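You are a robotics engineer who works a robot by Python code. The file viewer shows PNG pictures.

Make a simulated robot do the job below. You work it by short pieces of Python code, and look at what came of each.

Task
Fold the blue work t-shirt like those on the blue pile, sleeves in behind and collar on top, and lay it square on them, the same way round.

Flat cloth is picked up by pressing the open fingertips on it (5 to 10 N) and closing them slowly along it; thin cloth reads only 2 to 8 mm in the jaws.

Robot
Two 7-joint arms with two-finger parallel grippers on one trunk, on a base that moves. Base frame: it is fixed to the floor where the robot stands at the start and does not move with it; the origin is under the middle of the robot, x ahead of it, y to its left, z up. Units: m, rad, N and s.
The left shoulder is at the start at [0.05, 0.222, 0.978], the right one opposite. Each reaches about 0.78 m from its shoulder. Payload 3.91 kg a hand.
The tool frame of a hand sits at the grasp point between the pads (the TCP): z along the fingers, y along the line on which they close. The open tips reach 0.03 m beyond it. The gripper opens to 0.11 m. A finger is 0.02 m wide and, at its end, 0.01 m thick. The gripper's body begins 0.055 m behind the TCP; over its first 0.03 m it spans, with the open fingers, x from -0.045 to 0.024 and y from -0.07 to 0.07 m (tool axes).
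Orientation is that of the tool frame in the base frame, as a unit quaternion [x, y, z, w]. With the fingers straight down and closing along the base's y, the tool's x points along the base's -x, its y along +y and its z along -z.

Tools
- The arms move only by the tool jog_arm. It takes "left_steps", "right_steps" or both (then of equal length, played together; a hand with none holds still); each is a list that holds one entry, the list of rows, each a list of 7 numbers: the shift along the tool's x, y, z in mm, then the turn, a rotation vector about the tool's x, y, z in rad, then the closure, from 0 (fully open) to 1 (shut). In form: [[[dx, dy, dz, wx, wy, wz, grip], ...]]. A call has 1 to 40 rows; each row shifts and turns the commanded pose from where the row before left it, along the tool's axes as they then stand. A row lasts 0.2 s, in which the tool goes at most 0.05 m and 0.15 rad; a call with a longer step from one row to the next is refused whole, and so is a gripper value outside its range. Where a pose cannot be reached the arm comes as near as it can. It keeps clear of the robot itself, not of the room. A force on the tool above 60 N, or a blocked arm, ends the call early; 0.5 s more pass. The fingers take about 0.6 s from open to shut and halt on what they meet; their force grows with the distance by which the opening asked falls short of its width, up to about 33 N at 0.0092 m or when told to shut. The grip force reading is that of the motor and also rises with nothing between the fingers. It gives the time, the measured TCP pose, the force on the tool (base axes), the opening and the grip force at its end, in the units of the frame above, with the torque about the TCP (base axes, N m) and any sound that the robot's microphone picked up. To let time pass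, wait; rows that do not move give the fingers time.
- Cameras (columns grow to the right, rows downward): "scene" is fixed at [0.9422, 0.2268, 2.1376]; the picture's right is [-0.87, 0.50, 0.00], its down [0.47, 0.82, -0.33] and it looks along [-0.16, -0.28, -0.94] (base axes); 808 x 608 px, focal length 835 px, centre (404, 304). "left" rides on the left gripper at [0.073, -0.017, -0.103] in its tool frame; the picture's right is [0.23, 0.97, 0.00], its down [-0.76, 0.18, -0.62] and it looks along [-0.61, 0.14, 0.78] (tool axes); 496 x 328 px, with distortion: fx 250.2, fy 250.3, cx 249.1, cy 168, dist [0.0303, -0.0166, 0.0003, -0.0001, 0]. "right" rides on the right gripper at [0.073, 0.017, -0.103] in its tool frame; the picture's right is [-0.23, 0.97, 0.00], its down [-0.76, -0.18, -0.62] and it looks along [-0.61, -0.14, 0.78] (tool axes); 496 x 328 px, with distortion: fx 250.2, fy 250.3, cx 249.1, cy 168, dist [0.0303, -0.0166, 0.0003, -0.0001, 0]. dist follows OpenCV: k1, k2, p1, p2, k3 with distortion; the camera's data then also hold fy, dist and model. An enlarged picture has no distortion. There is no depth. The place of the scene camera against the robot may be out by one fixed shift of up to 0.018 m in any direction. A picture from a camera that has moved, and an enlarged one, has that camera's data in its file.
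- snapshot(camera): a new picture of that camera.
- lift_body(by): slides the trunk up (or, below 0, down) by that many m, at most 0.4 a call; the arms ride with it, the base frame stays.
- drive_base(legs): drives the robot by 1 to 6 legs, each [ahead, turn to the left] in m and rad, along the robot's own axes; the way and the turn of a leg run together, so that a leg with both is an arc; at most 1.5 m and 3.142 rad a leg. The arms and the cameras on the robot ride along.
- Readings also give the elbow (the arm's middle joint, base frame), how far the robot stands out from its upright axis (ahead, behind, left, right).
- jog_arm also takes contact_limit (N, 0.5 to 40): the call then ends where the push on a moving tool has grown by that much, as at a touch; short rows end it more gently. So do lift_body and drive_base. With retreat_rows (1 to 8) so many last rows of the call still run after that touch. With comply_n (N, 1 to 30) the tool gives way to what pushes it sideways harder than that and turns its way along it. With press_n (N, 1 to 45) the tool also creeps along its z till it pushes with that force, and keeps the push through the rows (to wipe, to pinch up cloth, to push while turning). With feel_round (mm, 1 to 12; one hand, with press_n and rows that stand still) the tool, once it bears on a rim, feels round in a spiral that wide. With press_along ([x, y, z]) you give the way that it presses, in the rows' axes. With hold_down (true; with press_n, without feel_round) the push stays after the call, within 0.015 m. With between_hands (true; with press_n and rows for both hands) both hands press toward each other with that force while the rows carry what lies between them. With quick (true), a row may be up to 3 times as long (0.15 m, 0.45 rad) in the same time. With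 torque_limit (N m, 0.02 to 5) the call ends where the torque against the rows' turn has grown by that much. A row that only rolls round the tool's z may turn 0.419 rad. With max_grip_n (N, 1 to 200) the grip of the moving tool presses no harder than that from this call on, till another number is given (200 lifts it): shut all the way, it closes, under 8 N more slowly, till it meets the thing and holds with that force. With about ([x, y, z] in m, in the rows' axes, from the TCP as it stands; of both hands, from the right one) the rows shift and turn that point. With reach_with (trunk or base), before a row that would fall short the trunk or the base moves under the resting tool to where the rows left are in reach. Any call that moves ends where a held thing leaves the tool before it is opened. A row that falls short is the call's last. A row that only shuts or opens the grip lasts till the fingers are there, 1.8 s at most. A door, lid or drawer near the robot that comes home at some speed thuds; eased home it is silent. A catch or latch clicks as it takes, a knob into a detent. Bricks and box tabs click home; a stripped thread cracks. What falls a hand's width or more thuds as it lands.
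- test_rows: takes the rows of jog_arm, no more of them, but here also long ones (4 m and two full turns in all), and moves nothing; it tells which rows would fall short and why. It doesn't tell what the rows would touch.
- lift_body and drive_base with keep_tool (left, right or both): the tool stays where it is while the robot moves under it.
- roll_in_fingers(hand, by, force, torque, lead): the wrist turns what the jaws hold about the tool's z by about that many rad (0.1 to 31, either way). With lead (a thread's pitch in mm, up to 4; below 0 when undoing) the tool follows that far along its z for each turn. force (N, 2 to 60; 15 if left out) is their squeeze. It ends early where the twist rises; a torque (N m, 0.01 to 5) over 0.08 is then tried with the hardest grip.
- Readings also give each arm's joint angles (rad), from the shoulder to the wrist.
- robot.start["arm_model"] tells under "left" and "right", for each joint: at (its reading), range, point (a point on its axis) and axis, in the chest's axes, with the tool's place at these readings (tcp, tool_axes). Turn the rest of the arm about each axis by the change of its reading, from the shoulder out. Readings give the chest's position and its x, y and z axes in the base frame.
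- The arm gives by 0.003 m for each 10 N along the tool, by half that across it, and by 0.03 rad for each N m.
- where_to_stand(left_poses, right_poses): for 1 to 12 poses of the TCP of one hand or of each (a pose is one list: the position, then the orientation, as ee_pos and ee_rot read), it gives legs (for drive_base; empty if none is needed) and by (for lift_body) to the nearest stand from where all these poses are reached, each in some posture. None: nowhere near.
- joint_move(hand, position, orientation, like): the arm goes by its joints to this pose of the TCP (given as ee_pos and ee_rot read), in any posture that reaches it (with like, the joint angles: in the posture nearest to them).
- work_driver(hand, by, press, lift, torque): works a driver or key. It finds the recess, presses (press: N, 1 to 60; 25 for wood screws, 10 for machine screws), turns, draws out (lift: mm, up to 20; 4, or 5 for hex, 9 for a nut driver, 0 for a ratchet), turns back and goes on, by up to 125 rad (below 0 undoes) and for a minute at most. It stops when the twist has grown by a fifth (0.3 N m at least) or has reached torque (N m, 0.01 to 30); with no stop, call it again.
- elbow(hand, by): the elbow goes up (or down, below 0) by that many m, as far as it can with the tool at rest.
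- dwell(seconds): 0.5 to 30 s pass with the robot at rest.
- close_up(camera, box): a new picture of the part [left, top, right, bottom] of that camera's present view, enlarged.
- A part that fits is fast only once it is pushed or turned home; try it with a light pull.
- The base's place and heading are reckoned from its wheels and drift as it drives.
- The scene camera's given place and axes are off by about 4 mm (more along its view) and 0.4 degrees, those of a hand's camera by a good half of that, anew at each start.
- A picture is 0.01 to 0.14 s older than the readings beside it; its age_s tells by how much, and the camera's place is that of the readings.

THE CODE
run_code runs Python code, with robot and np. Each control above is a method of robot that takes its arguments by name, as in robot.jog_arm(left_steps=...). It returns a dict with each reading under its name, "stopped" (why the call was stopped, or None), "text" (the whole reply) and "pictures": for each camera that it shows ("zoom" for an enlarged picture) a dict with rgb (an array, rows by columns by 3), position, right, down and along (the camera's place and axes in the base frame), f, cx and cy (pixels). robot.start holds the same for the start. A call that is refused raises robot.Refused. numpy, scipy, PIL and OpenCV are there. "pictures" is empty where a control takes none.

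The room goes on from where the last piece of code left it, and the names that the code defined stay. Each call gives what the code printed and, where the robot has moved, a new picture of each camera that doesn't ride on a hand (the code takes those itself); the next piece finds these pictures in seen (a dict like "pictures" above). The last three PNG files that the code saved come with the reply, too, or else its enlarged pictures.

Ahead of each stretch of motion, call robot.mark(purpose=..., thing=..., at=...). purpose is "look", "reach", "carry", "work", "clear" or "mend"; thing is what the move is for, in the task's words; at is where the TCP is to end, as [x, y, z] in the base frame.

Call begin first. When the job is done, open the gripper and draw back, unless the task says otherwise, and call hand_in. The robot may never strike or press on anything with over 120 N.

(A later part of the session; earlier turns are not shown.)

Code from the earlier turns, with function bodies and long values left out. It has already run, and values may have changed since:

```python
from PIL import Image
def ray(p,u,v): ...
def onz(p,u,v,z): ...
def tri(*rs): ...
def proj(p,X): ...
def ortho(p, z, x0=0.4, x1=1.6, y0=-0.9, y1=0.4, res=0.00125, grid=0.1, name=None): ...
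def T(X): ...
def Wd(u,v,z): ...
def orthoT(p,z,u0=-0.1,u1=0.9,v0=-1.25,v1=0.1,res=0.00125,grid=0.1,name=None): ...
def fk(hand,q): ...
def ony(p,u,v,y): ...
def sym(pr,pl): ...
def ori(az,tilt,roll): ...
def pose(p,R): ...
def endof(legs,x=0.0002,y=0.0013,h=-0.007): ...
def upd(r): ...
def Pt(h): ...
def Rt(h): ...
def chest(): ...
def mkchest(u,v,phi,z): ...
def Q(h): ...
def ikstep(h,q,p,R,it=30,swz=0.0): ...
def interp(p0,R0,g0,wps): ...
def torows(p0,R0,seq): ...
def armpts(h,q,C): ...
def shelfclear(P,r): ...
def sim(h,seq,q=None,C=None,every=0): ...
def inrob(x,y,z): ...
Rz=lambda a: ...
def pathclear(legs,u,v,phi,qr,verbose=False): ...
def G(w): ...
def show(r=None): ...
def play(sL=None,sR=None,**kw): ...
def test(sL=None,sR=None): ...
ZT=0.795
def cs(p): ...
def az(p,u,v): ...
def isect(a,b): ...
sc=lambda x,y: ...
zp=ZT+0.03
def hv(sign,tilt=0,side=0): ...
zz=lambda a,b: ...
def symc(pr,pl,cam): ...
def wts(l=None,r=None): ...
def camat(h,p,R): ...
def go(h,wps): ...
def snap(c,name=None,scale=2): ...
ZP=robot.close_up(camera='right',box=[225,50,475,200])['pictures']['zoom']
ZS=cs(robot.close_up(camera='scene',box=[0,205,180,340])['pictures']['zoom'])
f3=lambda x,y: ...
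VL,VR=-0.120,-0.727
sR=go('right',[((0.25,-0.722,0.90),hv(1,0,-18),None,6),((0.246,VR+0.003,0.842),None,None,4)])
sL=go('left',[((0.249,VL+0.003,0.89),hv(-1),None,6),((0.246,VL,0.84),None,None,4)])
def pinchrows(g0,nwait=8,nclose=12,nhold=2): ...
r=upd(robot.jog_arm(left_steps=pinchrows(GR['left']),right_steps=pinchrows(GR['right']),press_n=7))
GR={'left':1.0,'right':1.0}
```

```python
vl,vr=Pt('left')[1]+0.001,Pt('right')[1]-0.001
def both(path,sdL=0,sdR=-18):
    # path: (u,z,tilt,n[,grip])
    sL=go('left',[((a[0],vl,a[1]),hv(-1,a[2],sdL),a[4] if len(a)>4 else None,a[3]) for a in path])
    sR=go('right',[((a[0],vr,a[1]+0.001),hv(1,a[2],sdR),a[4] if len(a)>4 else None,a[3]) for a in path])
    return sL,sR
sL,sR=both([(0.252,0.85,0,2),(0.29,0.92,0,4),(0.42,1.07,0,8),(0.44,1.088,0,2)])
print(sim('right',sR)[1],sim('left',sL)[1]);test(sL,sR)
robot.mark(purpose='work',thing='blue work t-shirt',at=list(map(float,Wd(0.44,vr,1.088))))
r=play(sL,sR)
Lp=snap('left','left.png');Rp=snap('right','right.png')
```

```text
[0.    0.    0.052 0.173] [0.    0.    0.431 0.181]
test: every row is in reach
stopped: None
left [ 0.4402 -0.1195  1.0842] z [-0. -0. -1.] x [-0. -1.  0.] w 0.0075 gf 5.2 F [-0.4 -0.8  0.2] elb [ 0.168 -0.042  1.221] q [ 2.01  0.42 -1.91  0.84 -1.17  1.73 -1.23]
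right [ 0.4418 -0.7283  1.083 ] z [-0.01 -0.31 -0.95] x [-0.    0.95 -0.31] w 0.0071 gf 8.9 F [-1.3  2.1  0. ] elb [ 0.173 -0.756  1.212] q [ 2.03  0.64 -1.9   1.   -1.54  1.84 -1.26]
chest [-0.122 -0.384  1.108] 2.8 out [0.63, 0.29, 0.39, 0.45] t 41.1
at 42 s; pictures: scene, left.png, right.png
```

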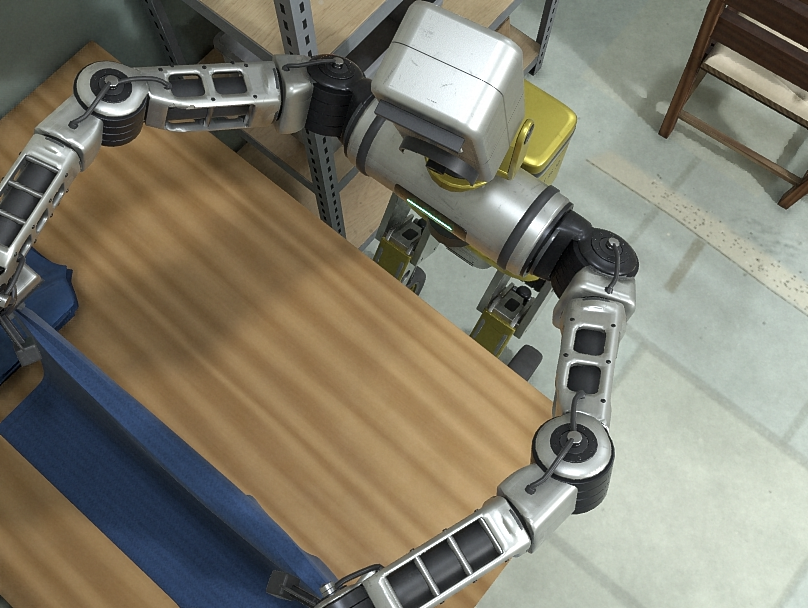

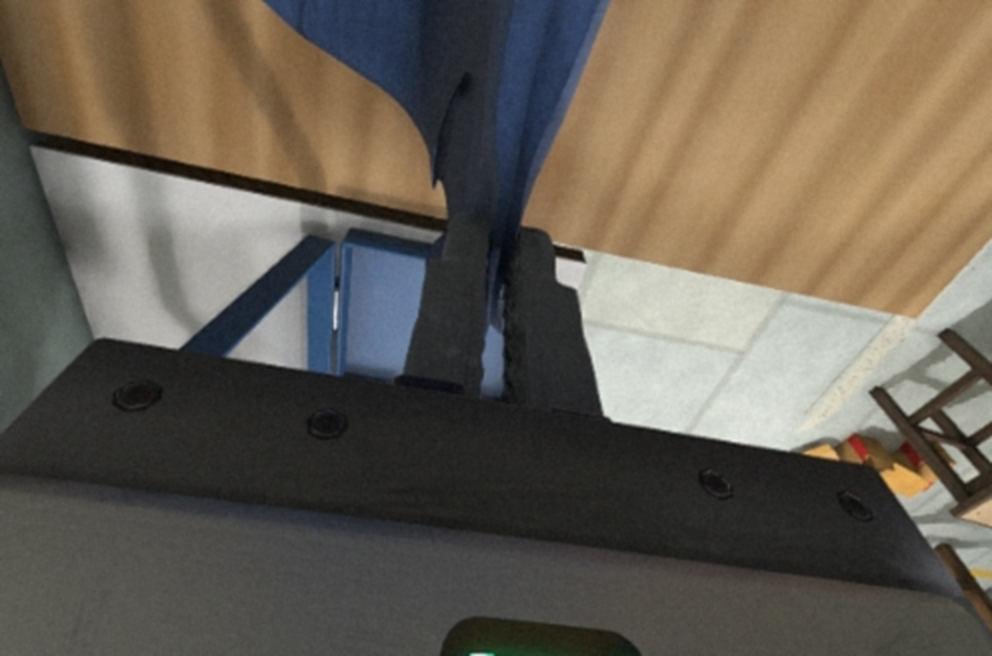

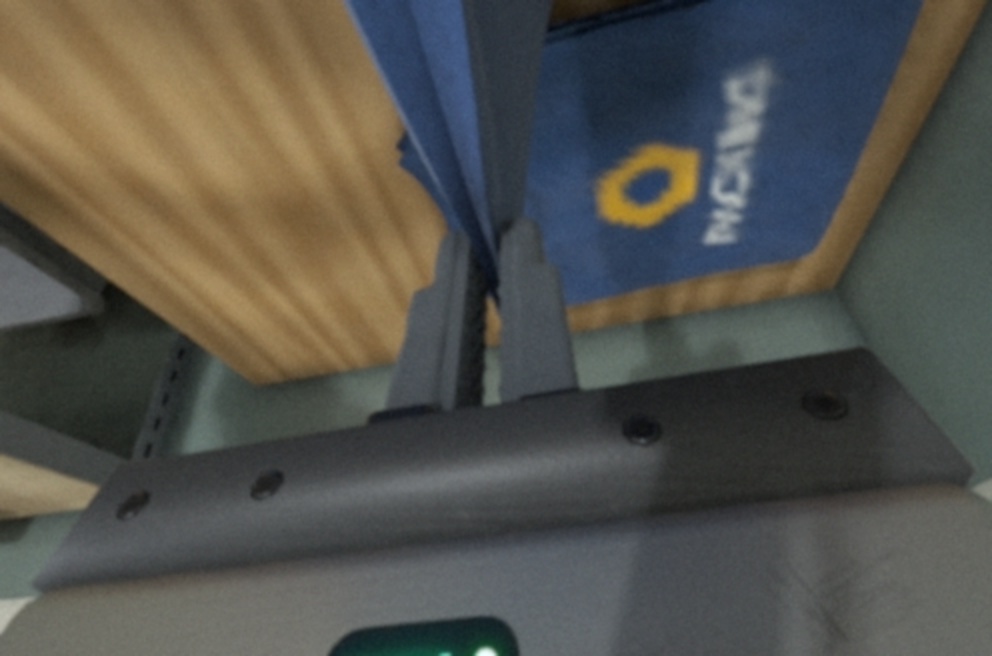

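```python
Z=cs(robot.close_up(camera='scene',box=[100,380,404,608])['pictures']['zoom']);Image.fromarray(Z['rgb']).save('z1.png')
S=cs(seen['scene'])
for uv in [(250,494),(316,556),(45,375)]:
    print(uv,[T(onz(S,*uv,z)).round(3).tolist() for z in (0.8,0.85,0.92,0.96)])
for uv in [(605,0),(550,140)]:
    print(uv,[T(onz(Lp,uv[0]/2,uv[1]/2,z)).round(3).tolist() for z in (0.8,0.88,0.92,0.96,1.0)])
print('far edge',T(onz(S,0,435,ZT)).round(3),T(onz(S,178,607,ZT)).round(3))
print('pile far right',T(onz(Rp,815/2,252/2,0.825)).round(3),T(onz(Rp,920/2,5/2,0.825)).round(3),T(onz(Rp,570/2,305/2,0.825)).round(3))
```

```text
(250, 494) [[0.424, -0.372, 0.8], [0.423, -0.361, 0.85], [0.42, -0.347, 0.92], [0.419, -0.338, 0.96]]
(316, 556) [[0.427, -0.23, 0.8], [0.426, -0.225, 0.85], [0.423, -0.218, 0.92], [0.422, -0.214, 0.96]]
(45, 375) [[0.5, -0.761, 0.8], [0.496, -0.736, 0.85], [0.49, -0.701, 0.92], [0.486, -0.681, 0.96]]
(605, 0) [[0.383, -0.177, 0.8], [0.398, -0.18, 0.88], [0.406, -0.182, 0.92], [0.414, -0.183, 0.96], [0.421, -0.185, 1.0]]
(550, 140) [[0.392, -0.086, 0.8], [0.405, -0.108, 0.88], [0.412, -0.119, 0.92], [0.419, -0.13, 0.96], [0.426, -0.141, 1.0]]
far edge [ 0.614 -0.745  0.795] [ 0.616 -0.341  0.795]
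pile far right [ 0.709 -1.069  0.825] [ 0.706 -0.835  0.825] [ 0.46  -1.084  0.825]
at 42 s; pictures: z1.png
```

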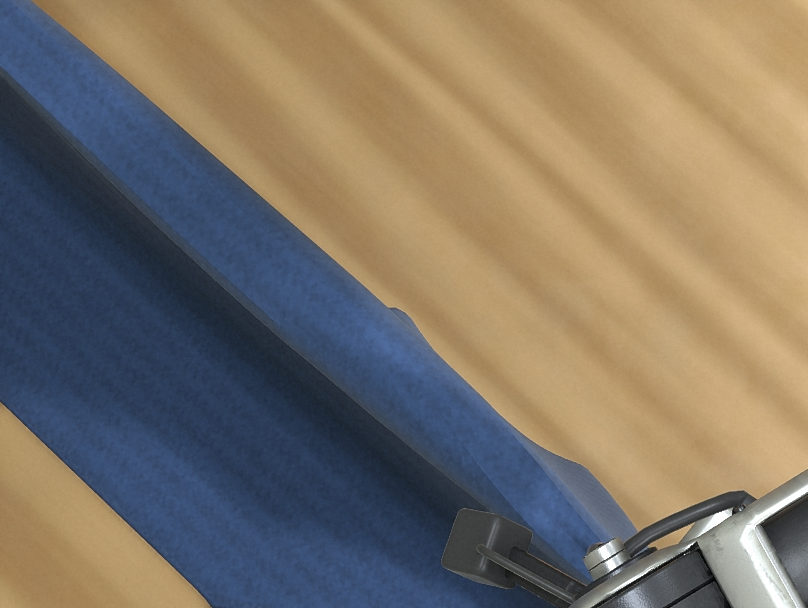

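```python
sL,sR=both([(0.425,1.05,0,2),(0.385,1.02,0,3),(0.25,0.878,8,10),(0.215,0.847,13,3),(0.192,0.839,15,2)])
print(sim('right',sR,every=5)[1],sim('left',sL)[1]);test(sL,sR)
robot.mark(purpose='work',thing='blue work t-shirt',at=list(map(float,Wd(0.192,vr,0.84))))
r=play(sL,sR)
Lp=snap('left','left.png');Rp=snap('right','right.png')
```

```text
4 [ 0.385 -0.728  1.021] q [ 2.02  0.89 -1.93  1.47 -1.56  1.77 -1.01] elb [ 0.13 -0.81  1.19] err 0.000 0.00
   9 [ 0.318 -0.728  0.95 ] q [ 1.97  1.13 -1.99  1.9  -1.7   1.64 -0.77] elb [ 0.09 -0.86  1.16] err 0.000 0.00
   14 [ 0.25  -0.728  0.879] q [ 1.87  1.32 -2.1   2.21 -1.95  1.52 -0.57] elb [ 0.04 -0.88  1.13] err 0.000 0.00
   19 [ 0.192 -0.728  0.84 ] q [ 1.76  1.5  -2.21  2.45 -2.3   1.45 -0.4 ] elb [-0.01 -0.9   1.1 ] err 0.000 0.00
[0.    0.    0.025 0.165] [0.    0.    0.431 0.173]
test: every row is in reach
stopped: None
left [ 0.1912 -0.1195  0.8408] z [ 0.26  0.   -0.97] x [ 0. -1. -0.] w 0.0075 gf 5.1 F [3.8 0.3 1.3] elb [0.013 0.123 1.114] q [ 1.76  1.25 -2.14  2.43 -2.1   1.18 -0.32]
right [ 0.1928 -0.7294  0.8394] z [ 0.25 -0.31 -0.92] x [ 0.08  0.95 -0.3 ] w 0.0071 gf 8.5 F [0.1 1.1 2.8] elb [-0.012 -0.897  1.099] q [ 1.76  1.52 -2.19  2.46 -2.3   1.45 -0.42]
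chest [-0.122 -0.384  1.105] 2.8 out [0.37, 0.29, 0.56, 0.58] t 46.9
at 47 s; pictures: scene, left.png, right.png
```

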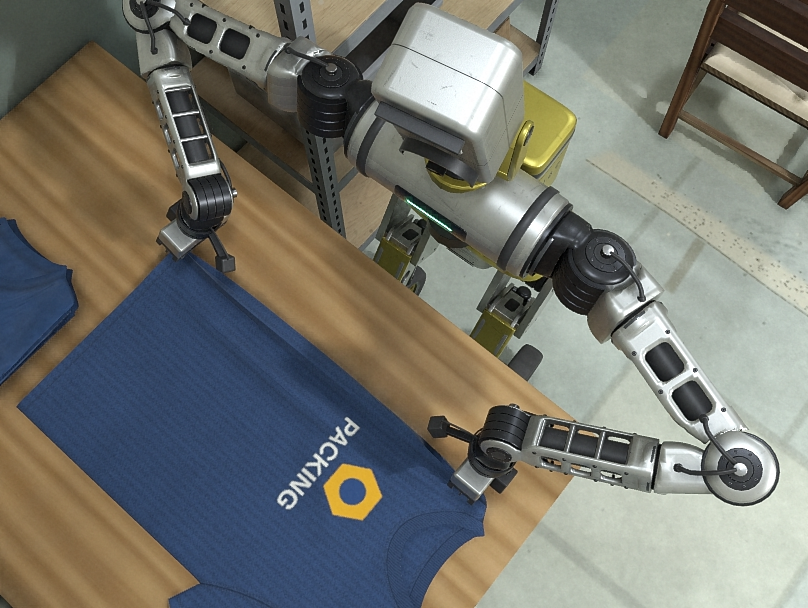

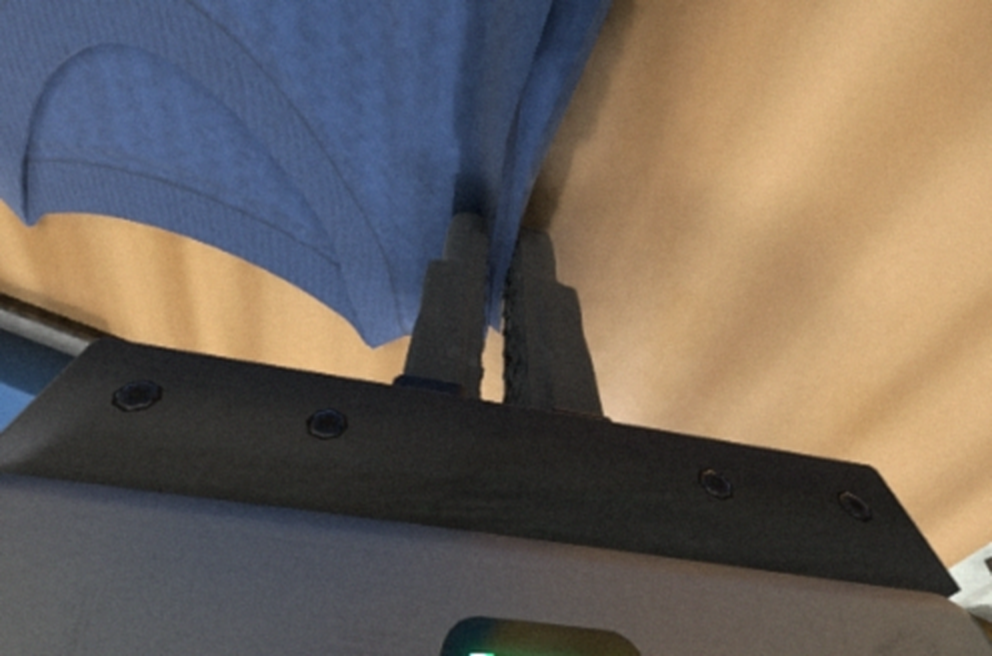

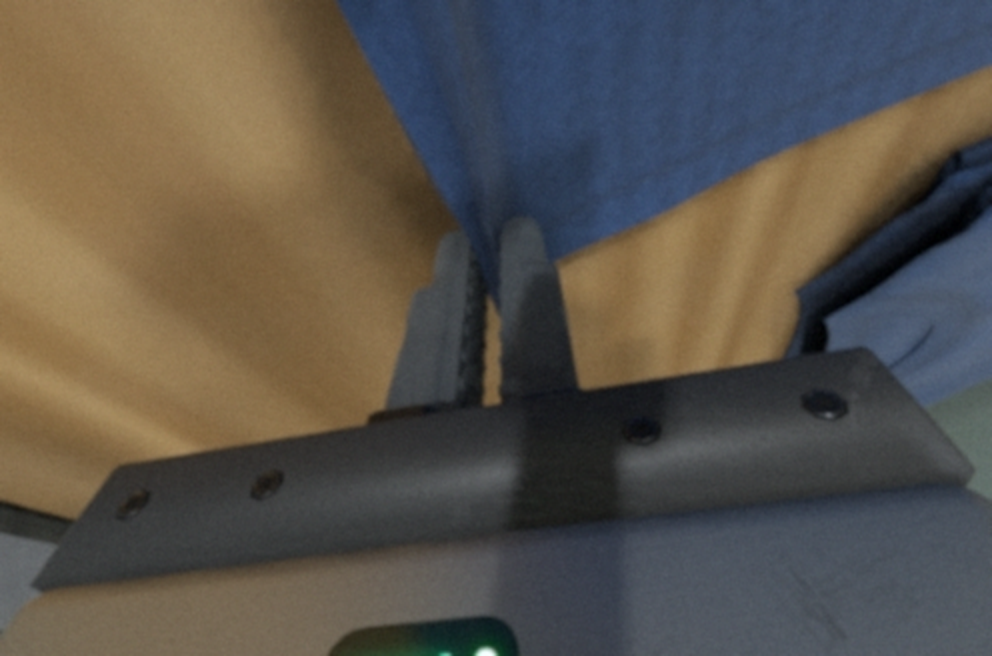

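```python
S=cs(seen['scene'])
for n,uv in dict(hemfar=(19,407),armpit=(200,584),logo=(353,492),collar=(485,535)).items(): print(n,T(onz(S,*uv,ZT+0.003)).round(3))
sL,sR=both([(0.192,0.843,14,2,G(0.045)),(0.192,0.855,9,2,G(0.055)),(0.205,0.895,2,3,G(0.06)),(0.30,0.92,0,4),(0.42,0.90,0,5)])
print(sim('right',sR,every=4)[1],sim('left',sL)[1]);test(sL,sR)
robot.mark(purpose='clear',thing='blue work t-shirt',at=list(map(float,Wd(0.42,vr,0.90))))
r=play(sL,sR);GR={'left':G(0.06),'right':G(0.06)}
Lp=snap('left','left.png');Rp=snap('right','right.png');S=snap('scene')
_=orthoT(S,ZT+0.004,u0=0.0,u1=0.8,v0=-0.9,v1=0.05,res=0.0009,grid=0.05,name='o.png')
```

```text
hemfar [ 0.564 -0.755  0.798]
armpit [ 0.57  -0.338  0.798]
logo [ 0.318 -0.25   0.798]
collar [ 0.237 -0.051  0.798]
   3 [ 0.192 -0.728  0.856] q [ 1.81  1.48 -2.14  2.42 -2.1   1.53 -0.5 ] elb [-0.  -0.9  1.1] err 0.000 0.00
   7 [ 0.229 -0.728  0.902] q [ 1.92  1.34 -2.03  2.23 -1.79  1.66 -0.64] elb [ 0.04 -0.88  1.13] err 0.000 0.00
   11 [ 0.324 -0.728  0.917] q [ 1.89  1.08 -2.    1.82 -1.69  1.61 -0.8 ] elb [ 0.1  -0.85  1.15] err 0.000 0.00
   15 [ 0.42  -0.728  0.901] q [ 1.77  0.8  -1.98  1.33 -1.64  1.52 -1.01] elb [ 0.17 -0.79  1.14] err 0.000 0.00
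[0.    0.    0.024 0.167] [0.    0.    0.431 0.176]
test: every row is in reach
stopped: None
left [ 0.4203 -0.1197  0.8983] z [-0.01 -0.   -1.  ] x [-0. -1.  0.] w 0.061 gf 0.0 F [ 0.1 -0.9  0. ] elb [0.165 0.003 1.136] q [ 1.7   0.59 -1.88  1.19 -1.37  1.4  -1.05]
right [ 0.4201 -0.7281  0.9005] z [-0.   -0.31 -0.95] x [ 0.    0.95 -0.31] w 0.0585 gf 0.1 F [-0.2  0.9  0.9] elb [ 0.166 -0.795  1.135] q [ 1.72  0.81 -1.92  1.32 -1.67  1.54 -1.01]
chest [-0.122 -0.384  1.108] 2.8 out [0.61, 0.29, 0.44, 0.49] t 50.8
at 51 s; pictures: scene, left.png, right.png, o.png
```

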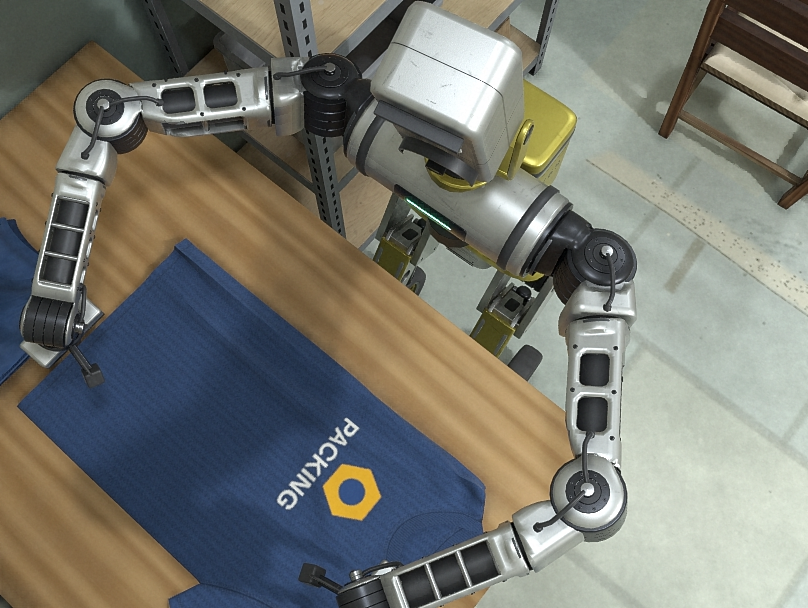

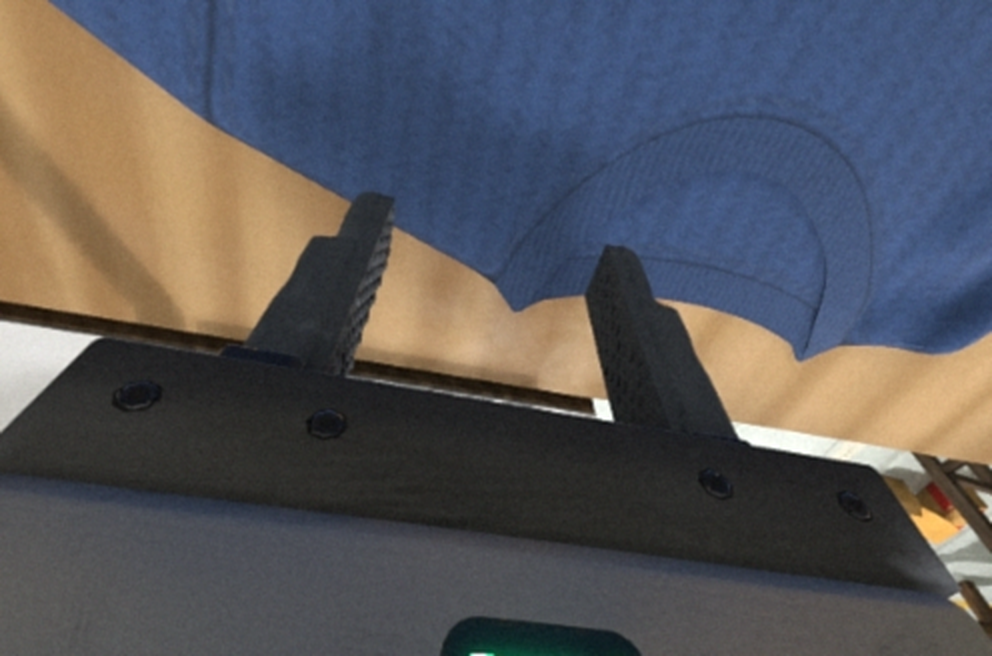

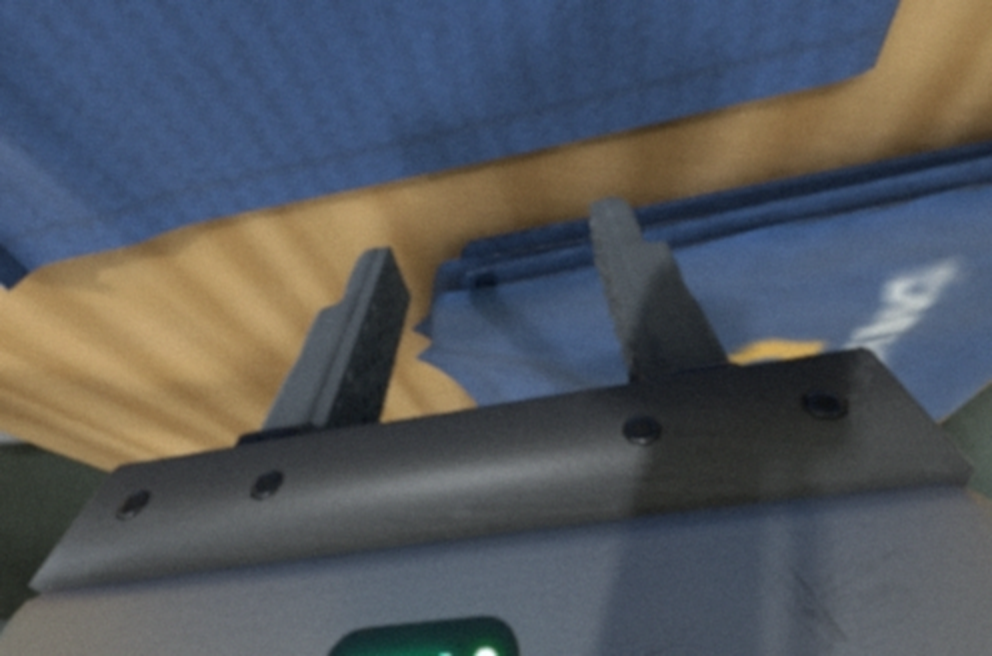

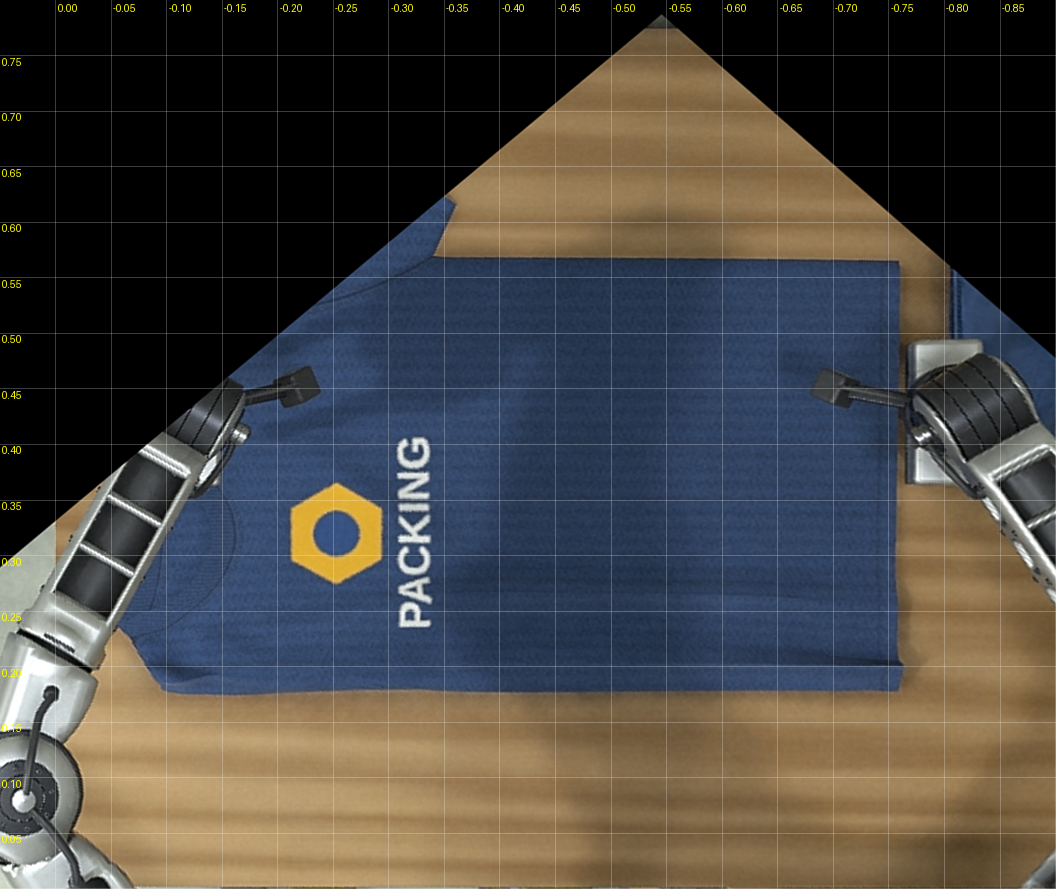

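```python
print([T(onz(Lp,a/2-.25,b/2-.25,ZT+0.005)).round(3).tolist() for a,b in [(515,309),(803,358),(208,119),(350,203)]],T(onz(Rp,875/2,68/2,ZT+0.002)).round(3))
UL,UR=0.463,0.458
sR=go('right',[((UR-0.008,-0.725,0.872),hv(1,0,-18),None,2),((UR,VR+0.003,0.843),None,None,3)])
sL=go('left',[((UL-0.008,VL,0.872),hv(-1),None,2),((UL,VL-0.001,0.843),None,None,3)])
print(sim('right',sR)[1],sim('left',sL)[1]);test(sL,sR)
robot.mark(purpose='reach',thing='blue work t-shirt',at=list(map(float,Wd(UR,VR,zp))))
r=play(sL,sR)
r=upd(robot.jog_arm(left_steps=pinchrows(GR['left'],7,7,1),right_steps=pinchrows(GR['right'],7,7,1),press_n=7));show(r)
GR={'left':1.0,'right':1.0}
Lp=snap('left','left.png');Rp=snap('right','right.png')
```

```text
[[0.396, -0.056, 0.8], [0.239, -0.059, 0.8], [0.531, -0.115, 0.8], [0.478, -0.093, 0.8]] [ 0.564 -0.76   0.797]
[0.    0.    0.065 0.174] [0.    0.    0.431 0.183]
test: every row is in reach
stopped: None
left [ 0.4635 -0.1194  0.8424] z [ 0.    0.01 -1.  ] x [ 0.   -1.   -0.01] w 0.061 gf 0.1 F [-1.  -0.3  3.1] elb [ 0.192 -0.045  1.097] q [ 1.55  0.41 -1.87  0.82 -1.37  1.34 -1.23]
right [ 0.4588 -0.7245  0.8437] z [-0.   -0.31 -0.95] x [ 0.    0.95 -0.31] w 0.0585 gf 0.0 F [-1.   0.9  0.9] elb [ 0.195 -0.755  1.102] q [ 1.57  0.65 -1.91  1.02 -1.68  1.42 -1.11]
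chest [-0.122 -0.384  1.108] 2.8 out [0.65, 0.29, 0.39, 0.45] t 52.1
stopped: None
left [ 0.4634 -0.1195  0.8329] z [ 0.    0.01 -1.  ] x [ 0.   -1.   -0.01] w 0.0043 gf 32.0 F [ 0.7 -0.6  6.2] elb [ 0.193 -0.048  1.091] q [ 1.53  0.4  -1.87  0.8  -1.38  1.32 -1.23]
right [ 0.4586 -0.7283  0.8338] z [ 0.   -0.31 -0.95] x [ 0.    0.95 -0.31] w 0.0036 gf 30.4 F [1.8 1.3 7.6] elb [ 0.196 -0.754  1.097] q [ 1.55  0.64 -1.92  1.   -1.68  1.4  -1.11]
chest [-0.123 -0.384  1.108] 2.8 out [0.65, 0.29, 0.39, 0.45] t 60.7
at 61 s; pictures: scene, left.png, right.png
```

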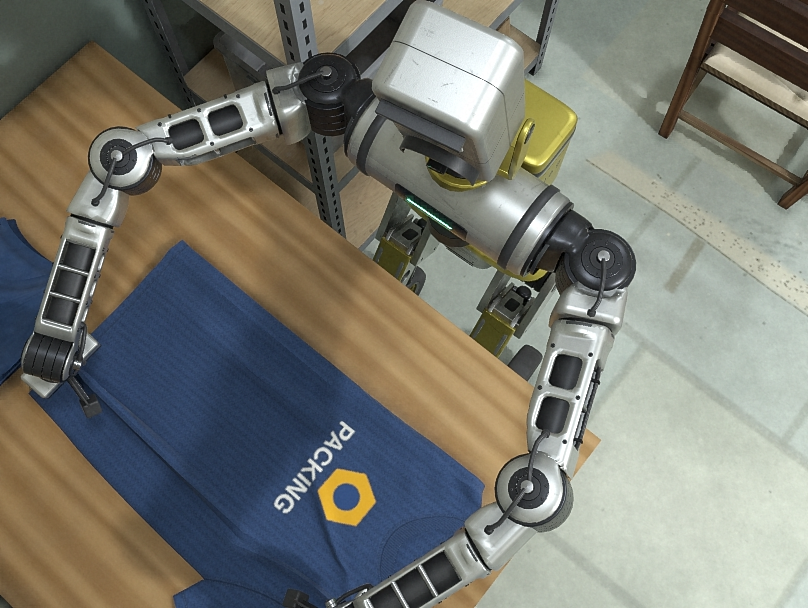

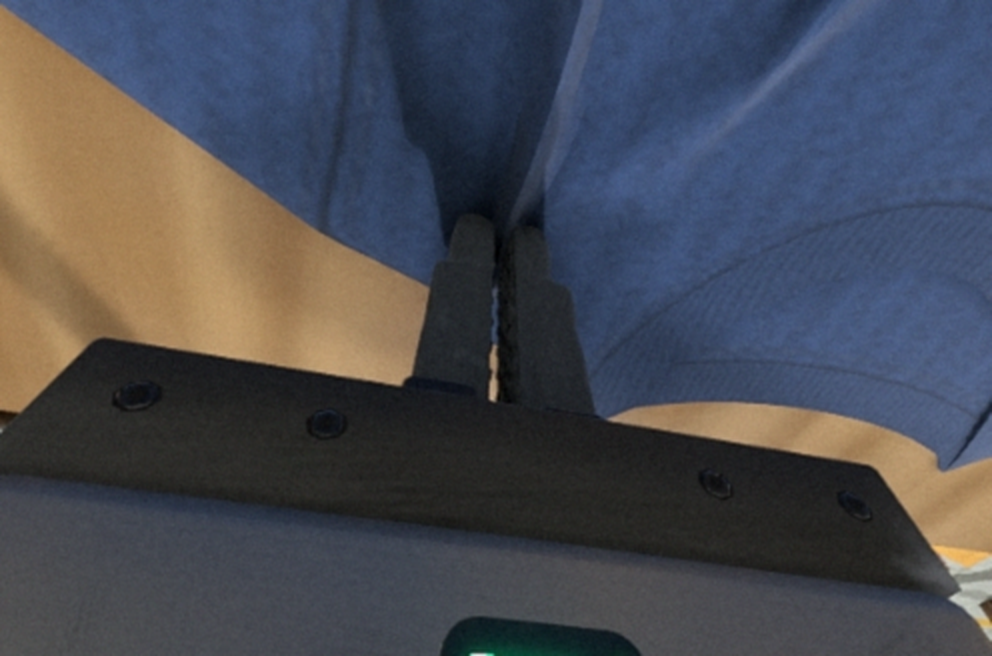

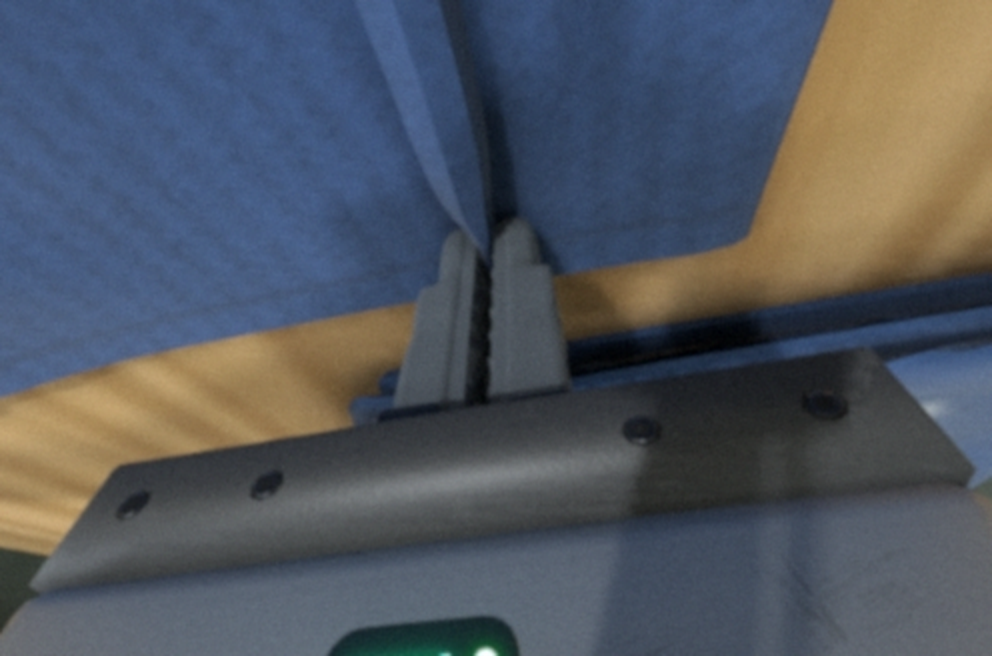

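```python
vl,vr=Pt('left')[1]+0.0005,Pt('right')[1]-0.0005
sL,sR=both([(0.455,0.85,0,2),(0.42,0.895,0,3),(0.345,0.968,0,5),(0.24,1.052,0,6),(0.218,1.068,0,2)])
print(sim('right',sR,every=6)[1],sim('left',sL)[1]);test(sL,sR)
robot.mark(purpose='work',thing='blue work t-shirt',at=list(map(float,Wd(0.218,vr,1.068))))
r=play(sL,sR)
Lp=snap('left','left.png');Rp=snap('right','right.png')
Z=cs(robot.close_up(camera='scene',box=[100,230,604,608])['pictures']['zoom']);Image.fromarray(Z['rgb']).save('z1.png')
```

```text
5 [ 0.405 -0.729  0.911] q [ 1.75  0.86 -1.91  1.41 -1.68  1.57 -0.98] elb [ 0.15 -0.81  1.14] err 0.000 0.00
   11 [ 0.31  -0.729  0.997] q [ 1.98  1.12 -1.85  1.85 -1.61  1.82 -0.84] elb [ 0.09 -0.85  1.16] err 0.000 0.00
   17 [ 0.218 -0.729  1.069] q [ 2.51  1.25 -2.1   2.12 -1.36  1.98 -0.75] elb [ 0.02 -0.88  1.19] err 0.000 0.00
[0.    0.    0.037 0.173] [0.    0.    0.431 0.181]
test: every row is in reach
stopped: None
left [ 0.2183 -0.1184  1.0656] z [-0.   -0.01 -1.  ] x [-0.   -1.    0.01] w 0.0041 gf 31.9 F [ 2.3 -1.5  0.4] elb [0.038 0.1   1.193] q [ 2.15  1.08 -1.73  2.05 -1.15  1.76 -0.63]
right [ 0.2176 -0.7298  1.0662] z [ 0.   -0.31 -0.95] x [-0.    0.95 -0.31] w 0.0034 gf 31.3 F [ 0.5  0.8 -0.6] elb [ 0.028 -0.878  1.181] q [ 2.42  1.27 -2.    2.13 -1.38  2.01 -0.75]
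chest [-0.122 -0.384  1.108] 2.8 out [0.41, 0.29, 0.54, 0.57] t 65.1
at 66 s; pictures: scene, left.png, right.png, z1.png
```

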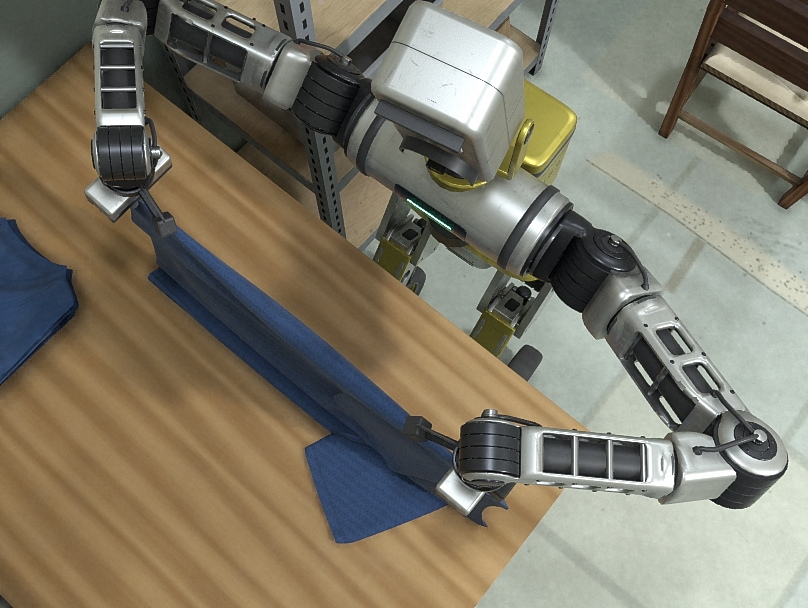

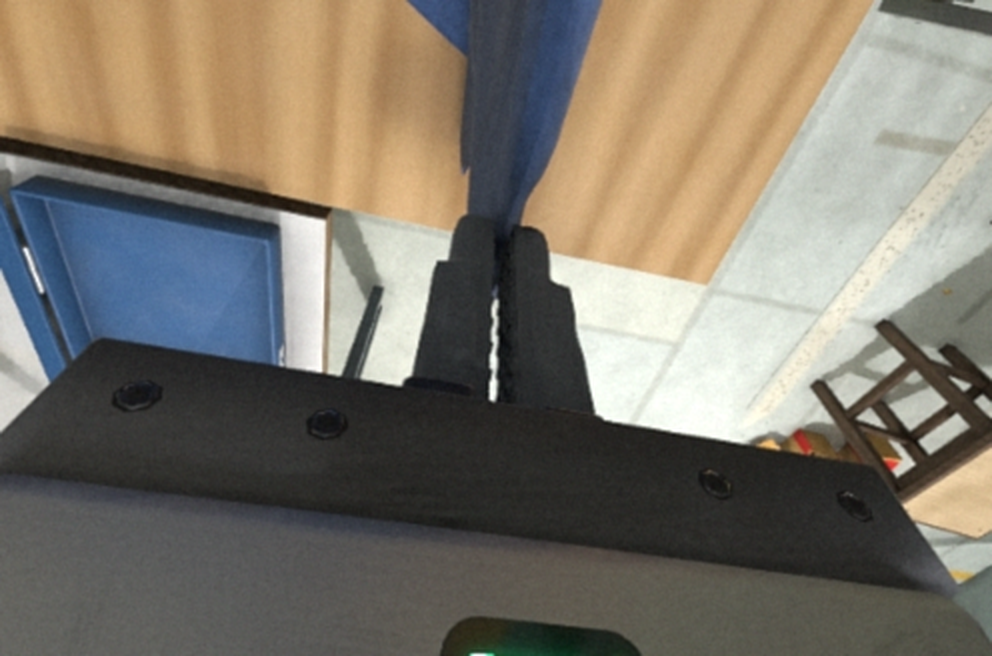

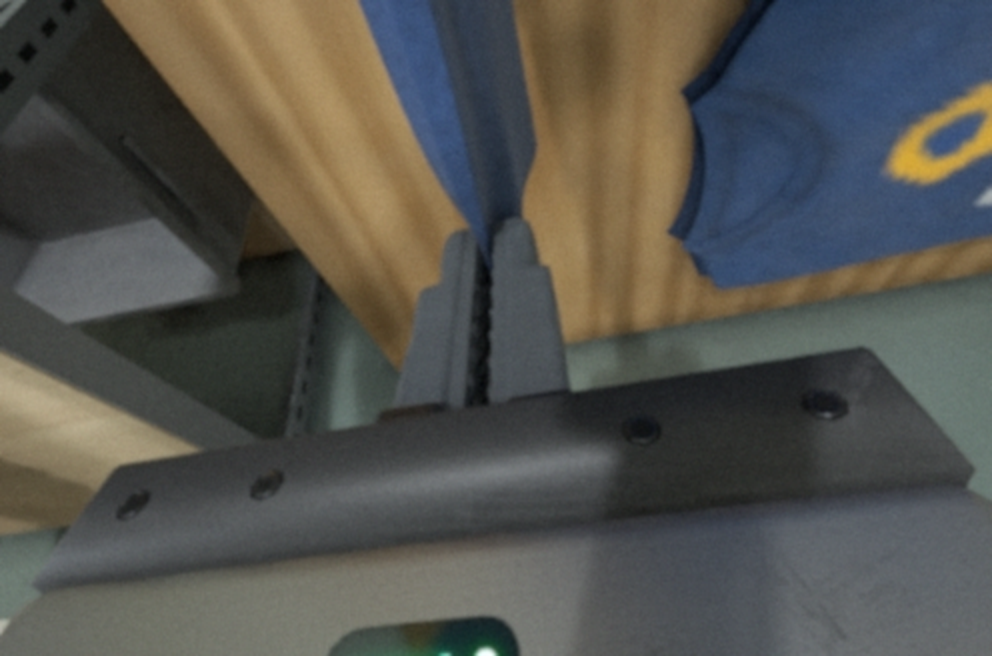

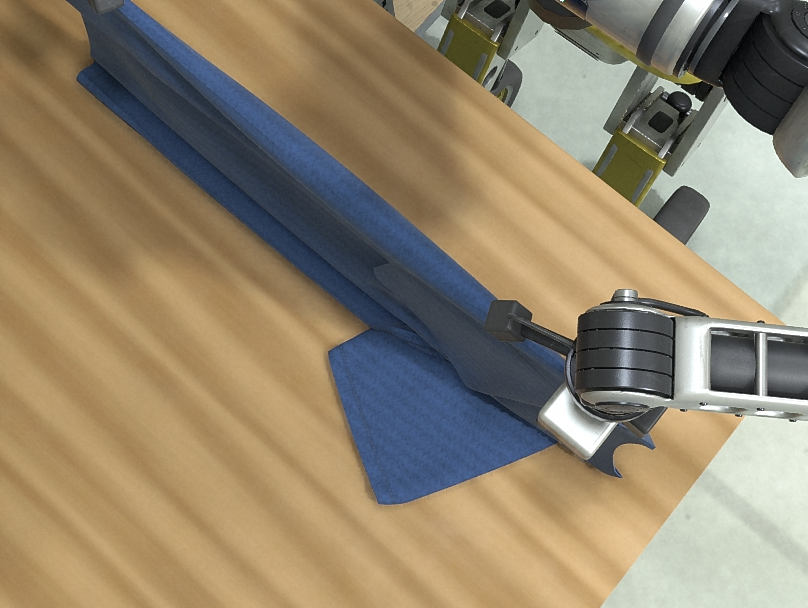

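```python
for n,uv in dict(tip2=(466,388),cuff2=(374,270),tip1=(379,503),cuff1=(328,352),armpit1=(371,329),hem1=(77,80),hem2=(93,60)).items():
    print(n,[T(onz(Z,*uv,z)).round(3).tolist() for z in (0.8,0.83,0.9,0.95)])
Z2=cs(robot.close_up(camera='scene',box=[300,400,480,535])['pictures']['zoom']);Image.fromarray(Z2['rgb']).save('z1.png')
```

```text
tip2 [[0.256, -0.226, 0.8], [0.258, -0.223, 0.83], [0.265, -0.216, 0.9], [0.27, -0.211, 0.95]]
cuff2 [[0.225, -0.374, 0.8], [0.228, -0.368, 0.83], [0.237, -0.353, 0.9], [0.243, -0.342, 0.95]]
tip1 [[0.392, -0.22, 0.8], [0.392, -0.217, 0.83], [0.392, -0.21, 0.9], [0.391, -0.205, 0.95]]
cuff1 [[0.316, -0.354, 0.8], [0.318, -0.348, 0.83], [0.321, -0.334, 0.9], [0.324, -0.325, 0.95]]
armpit1 [[0.272, -0.336, 0.8], [0.274, -0.331, 0.83], [0.28, -0.318, 0.9], [0.284, -0.309, 0.95]]
hem1 [[0.273, -0.753, 0.8], [0.276, -0.738, 0.83], [0.281, -0.704, 0.9], [0.285, -0.679, 0.95]]
hem2 [[0.246, -0.756, 0.8], [0.249, -0.741, 0.83], [0.256, -0.707, 0.9], [0.261, -0.682, 0.95]]
at 66 s; pictures: z1.png
```

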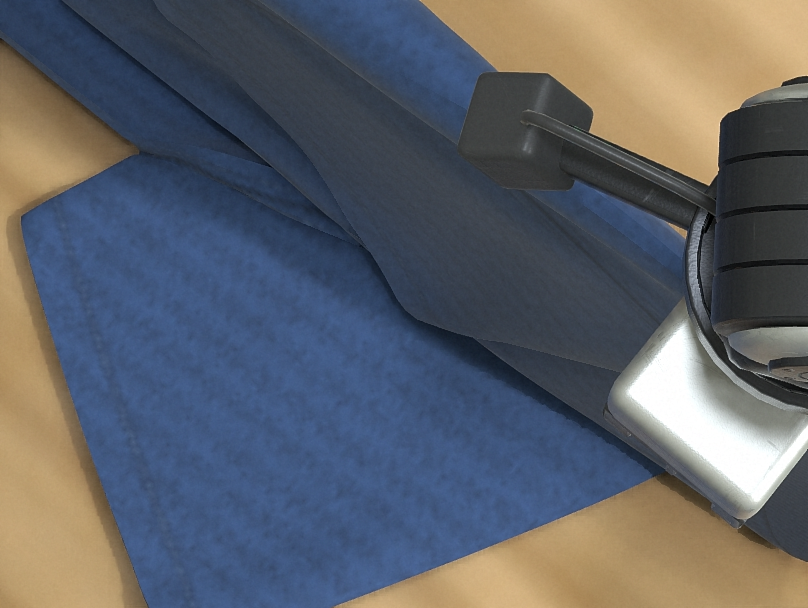

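```python
sL,sR=both([(0.214,1.086,0,2)])
print(sim('right',sR,every=6)[1],sim('left',sL)[1]);test(sL,sR)
robot.mark(purpose='work',thing='blue work t-shirt',at=list(map(float,Wd(0.214,vr,1.086))))
r=play(sL,sR)
Z=cs(robot.close_up(camera='scene',box=[100,230,604,608])['pictures']['zoom']);Image.fromarray(Z['rgb']).save('z1.png')
```

```text
1 [ 0.214 -0.729  1.087] q [ 2.65  1.22 -2.2   2.11 -1.3   1.99 -0.77] elb [ 0.02 -0.87  1.21] err 0.000 0.00
[0.    0.    0.036 0.243] [0.    0.    0.431 0.243]
test: every row is in reach
stopped: None
left [ 0.2136 -0.1195  1.0866] z [ 0. -0. -1.] x [-0. -1.  0.] w 0.0041 gf 31.8 F [ 0.9  0.  -1.7] elb [0.038 0.096 1.2  ] q [ 2.2   1.06 -1.7   2.03 -1.11  1.81 -0.62]
right [ 0.2139 -0.7284  1.0874] z [-0.   -0.31 -0.95] x [ 0.    0.95 -0.31] w 0.0034 gf 31.1 F [-2.2  1.6 -0.6] elb [ 0.022 -0.874  1.201] q [ 2.6   1.23 -2.14  2.1  -1.31  2.01 -0.76]
chest [-0.122 -0.384  1.107] 2.8 out [0.4, 0.29, 0.54, 0.56] t 67.1
at 67 s; pictures: scene, z1.png
```

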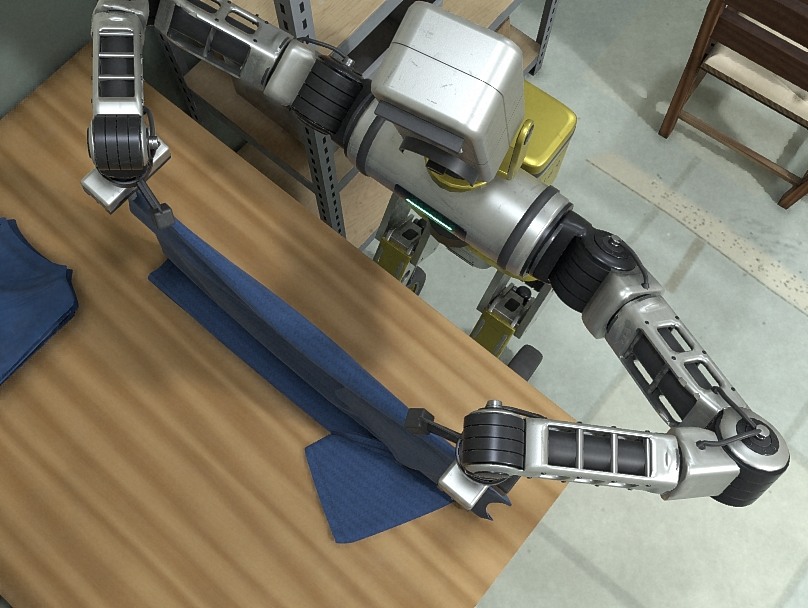

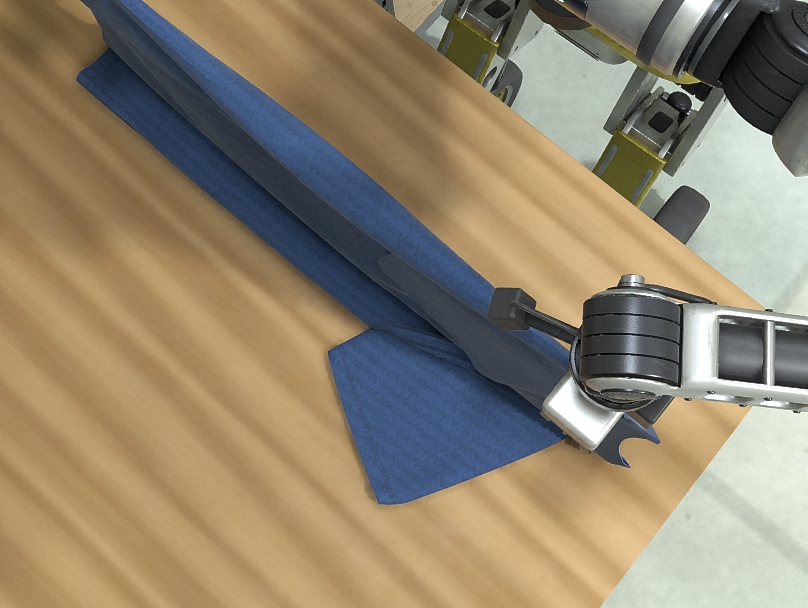

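```python
sL,sR=both([(0.222,1.062,0,2),(0.262,1.035,0,3),(0.39,0.895,-5,10),(0.428,0.853,-10,3),(0.445,0.842,-12,2)])
print(sim('right',sR,every=5)[1],sim('left',sL,every=20)[1]);test(sL,sR)
robot.mark(purpose='work',thing='blue work t-shirt',at=list(map(float,Wd(0.445,vr,0.842))))
r=play(sL,sR)
Lp=snap('left','left.png');Rp=snap('right','right.png');S=snap('scene')
_=orthoT(S,ZT+0.006,u0=0.0,u1=0.7,v0=-0.9,v1=0.05,res=0.0009,grid=0.05,name='o.png')
```

```text
4 [ 0.262 -0.729  1.036] q [ 2.44  1.15 -2.21  2.01 -1.43  1.82 -0.8 ] elb [ 0.05 -0.86  1.2 ] err 0.000 0.00
   9 [ 0.326 -0.729  0.966] q [ 2.19  0.98 -2.26  1.77 -1.49  1.6  -0.87] elb [ 0.1  -0.83  1.2 ] err 0.000 0.00
   14 [ 0.39  -0.729  0.896] q [ 1.93  0.78 -2.26  1.41 -1.46  1.44 -1.  ] elb [ 0.16 -0.79  1.17] err 0.000 0.00
   19 [ 0.445 -0.729  0.843] q [ 1.65  0.5  -2.21  0.81 -1.33  1.48 -1.3 ] elb [ 0.21 -0.72  1.12] err 0.000 0.00
   19 [ 0.445 -0.119  0.842] q [ 1.51  0.28 -1.87  0.55 -1.28  1.56 -1.37] elb [ 0.2  -0.08  1.08] err 0.000 0.00
[0.    0.    0.037 0.17 ] [0.    0.    0.431 0.178]
test: every row is in reach
stopped: None
left [ 0.4445 -0.1175  0.8413] z [-0.21  0.01 -0.98] x [ 0.   -1.   -0.01] w 0.0043 gf 32.3 F [ 0.2 -0.7  1.4] elb [ 0.204 -0.082  1.084] q [ 1.51  0.28 -1.87  0.54 -1.29  1.56 -1.37]
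right [ 0.4448 -0.7284  0.8427] z [-0.2  -0.31 -0.93] x [-0.07  0.95 -0.3 ] w 0.0034 gf 30.4 F [-1.6  0.9  1.3] elb [ 0.213 -0.723  1.107] q [ 1.61  0.52 -2.1   0.81 -1.43  1.52 -1.3 ]
chest [-0.122 -0.384  1.108] 2.8 out [0.67, 0.29, 0.35, 0.42] t 72.7
at 73 s; pictures: scene, left.png, right.png, o.png
```

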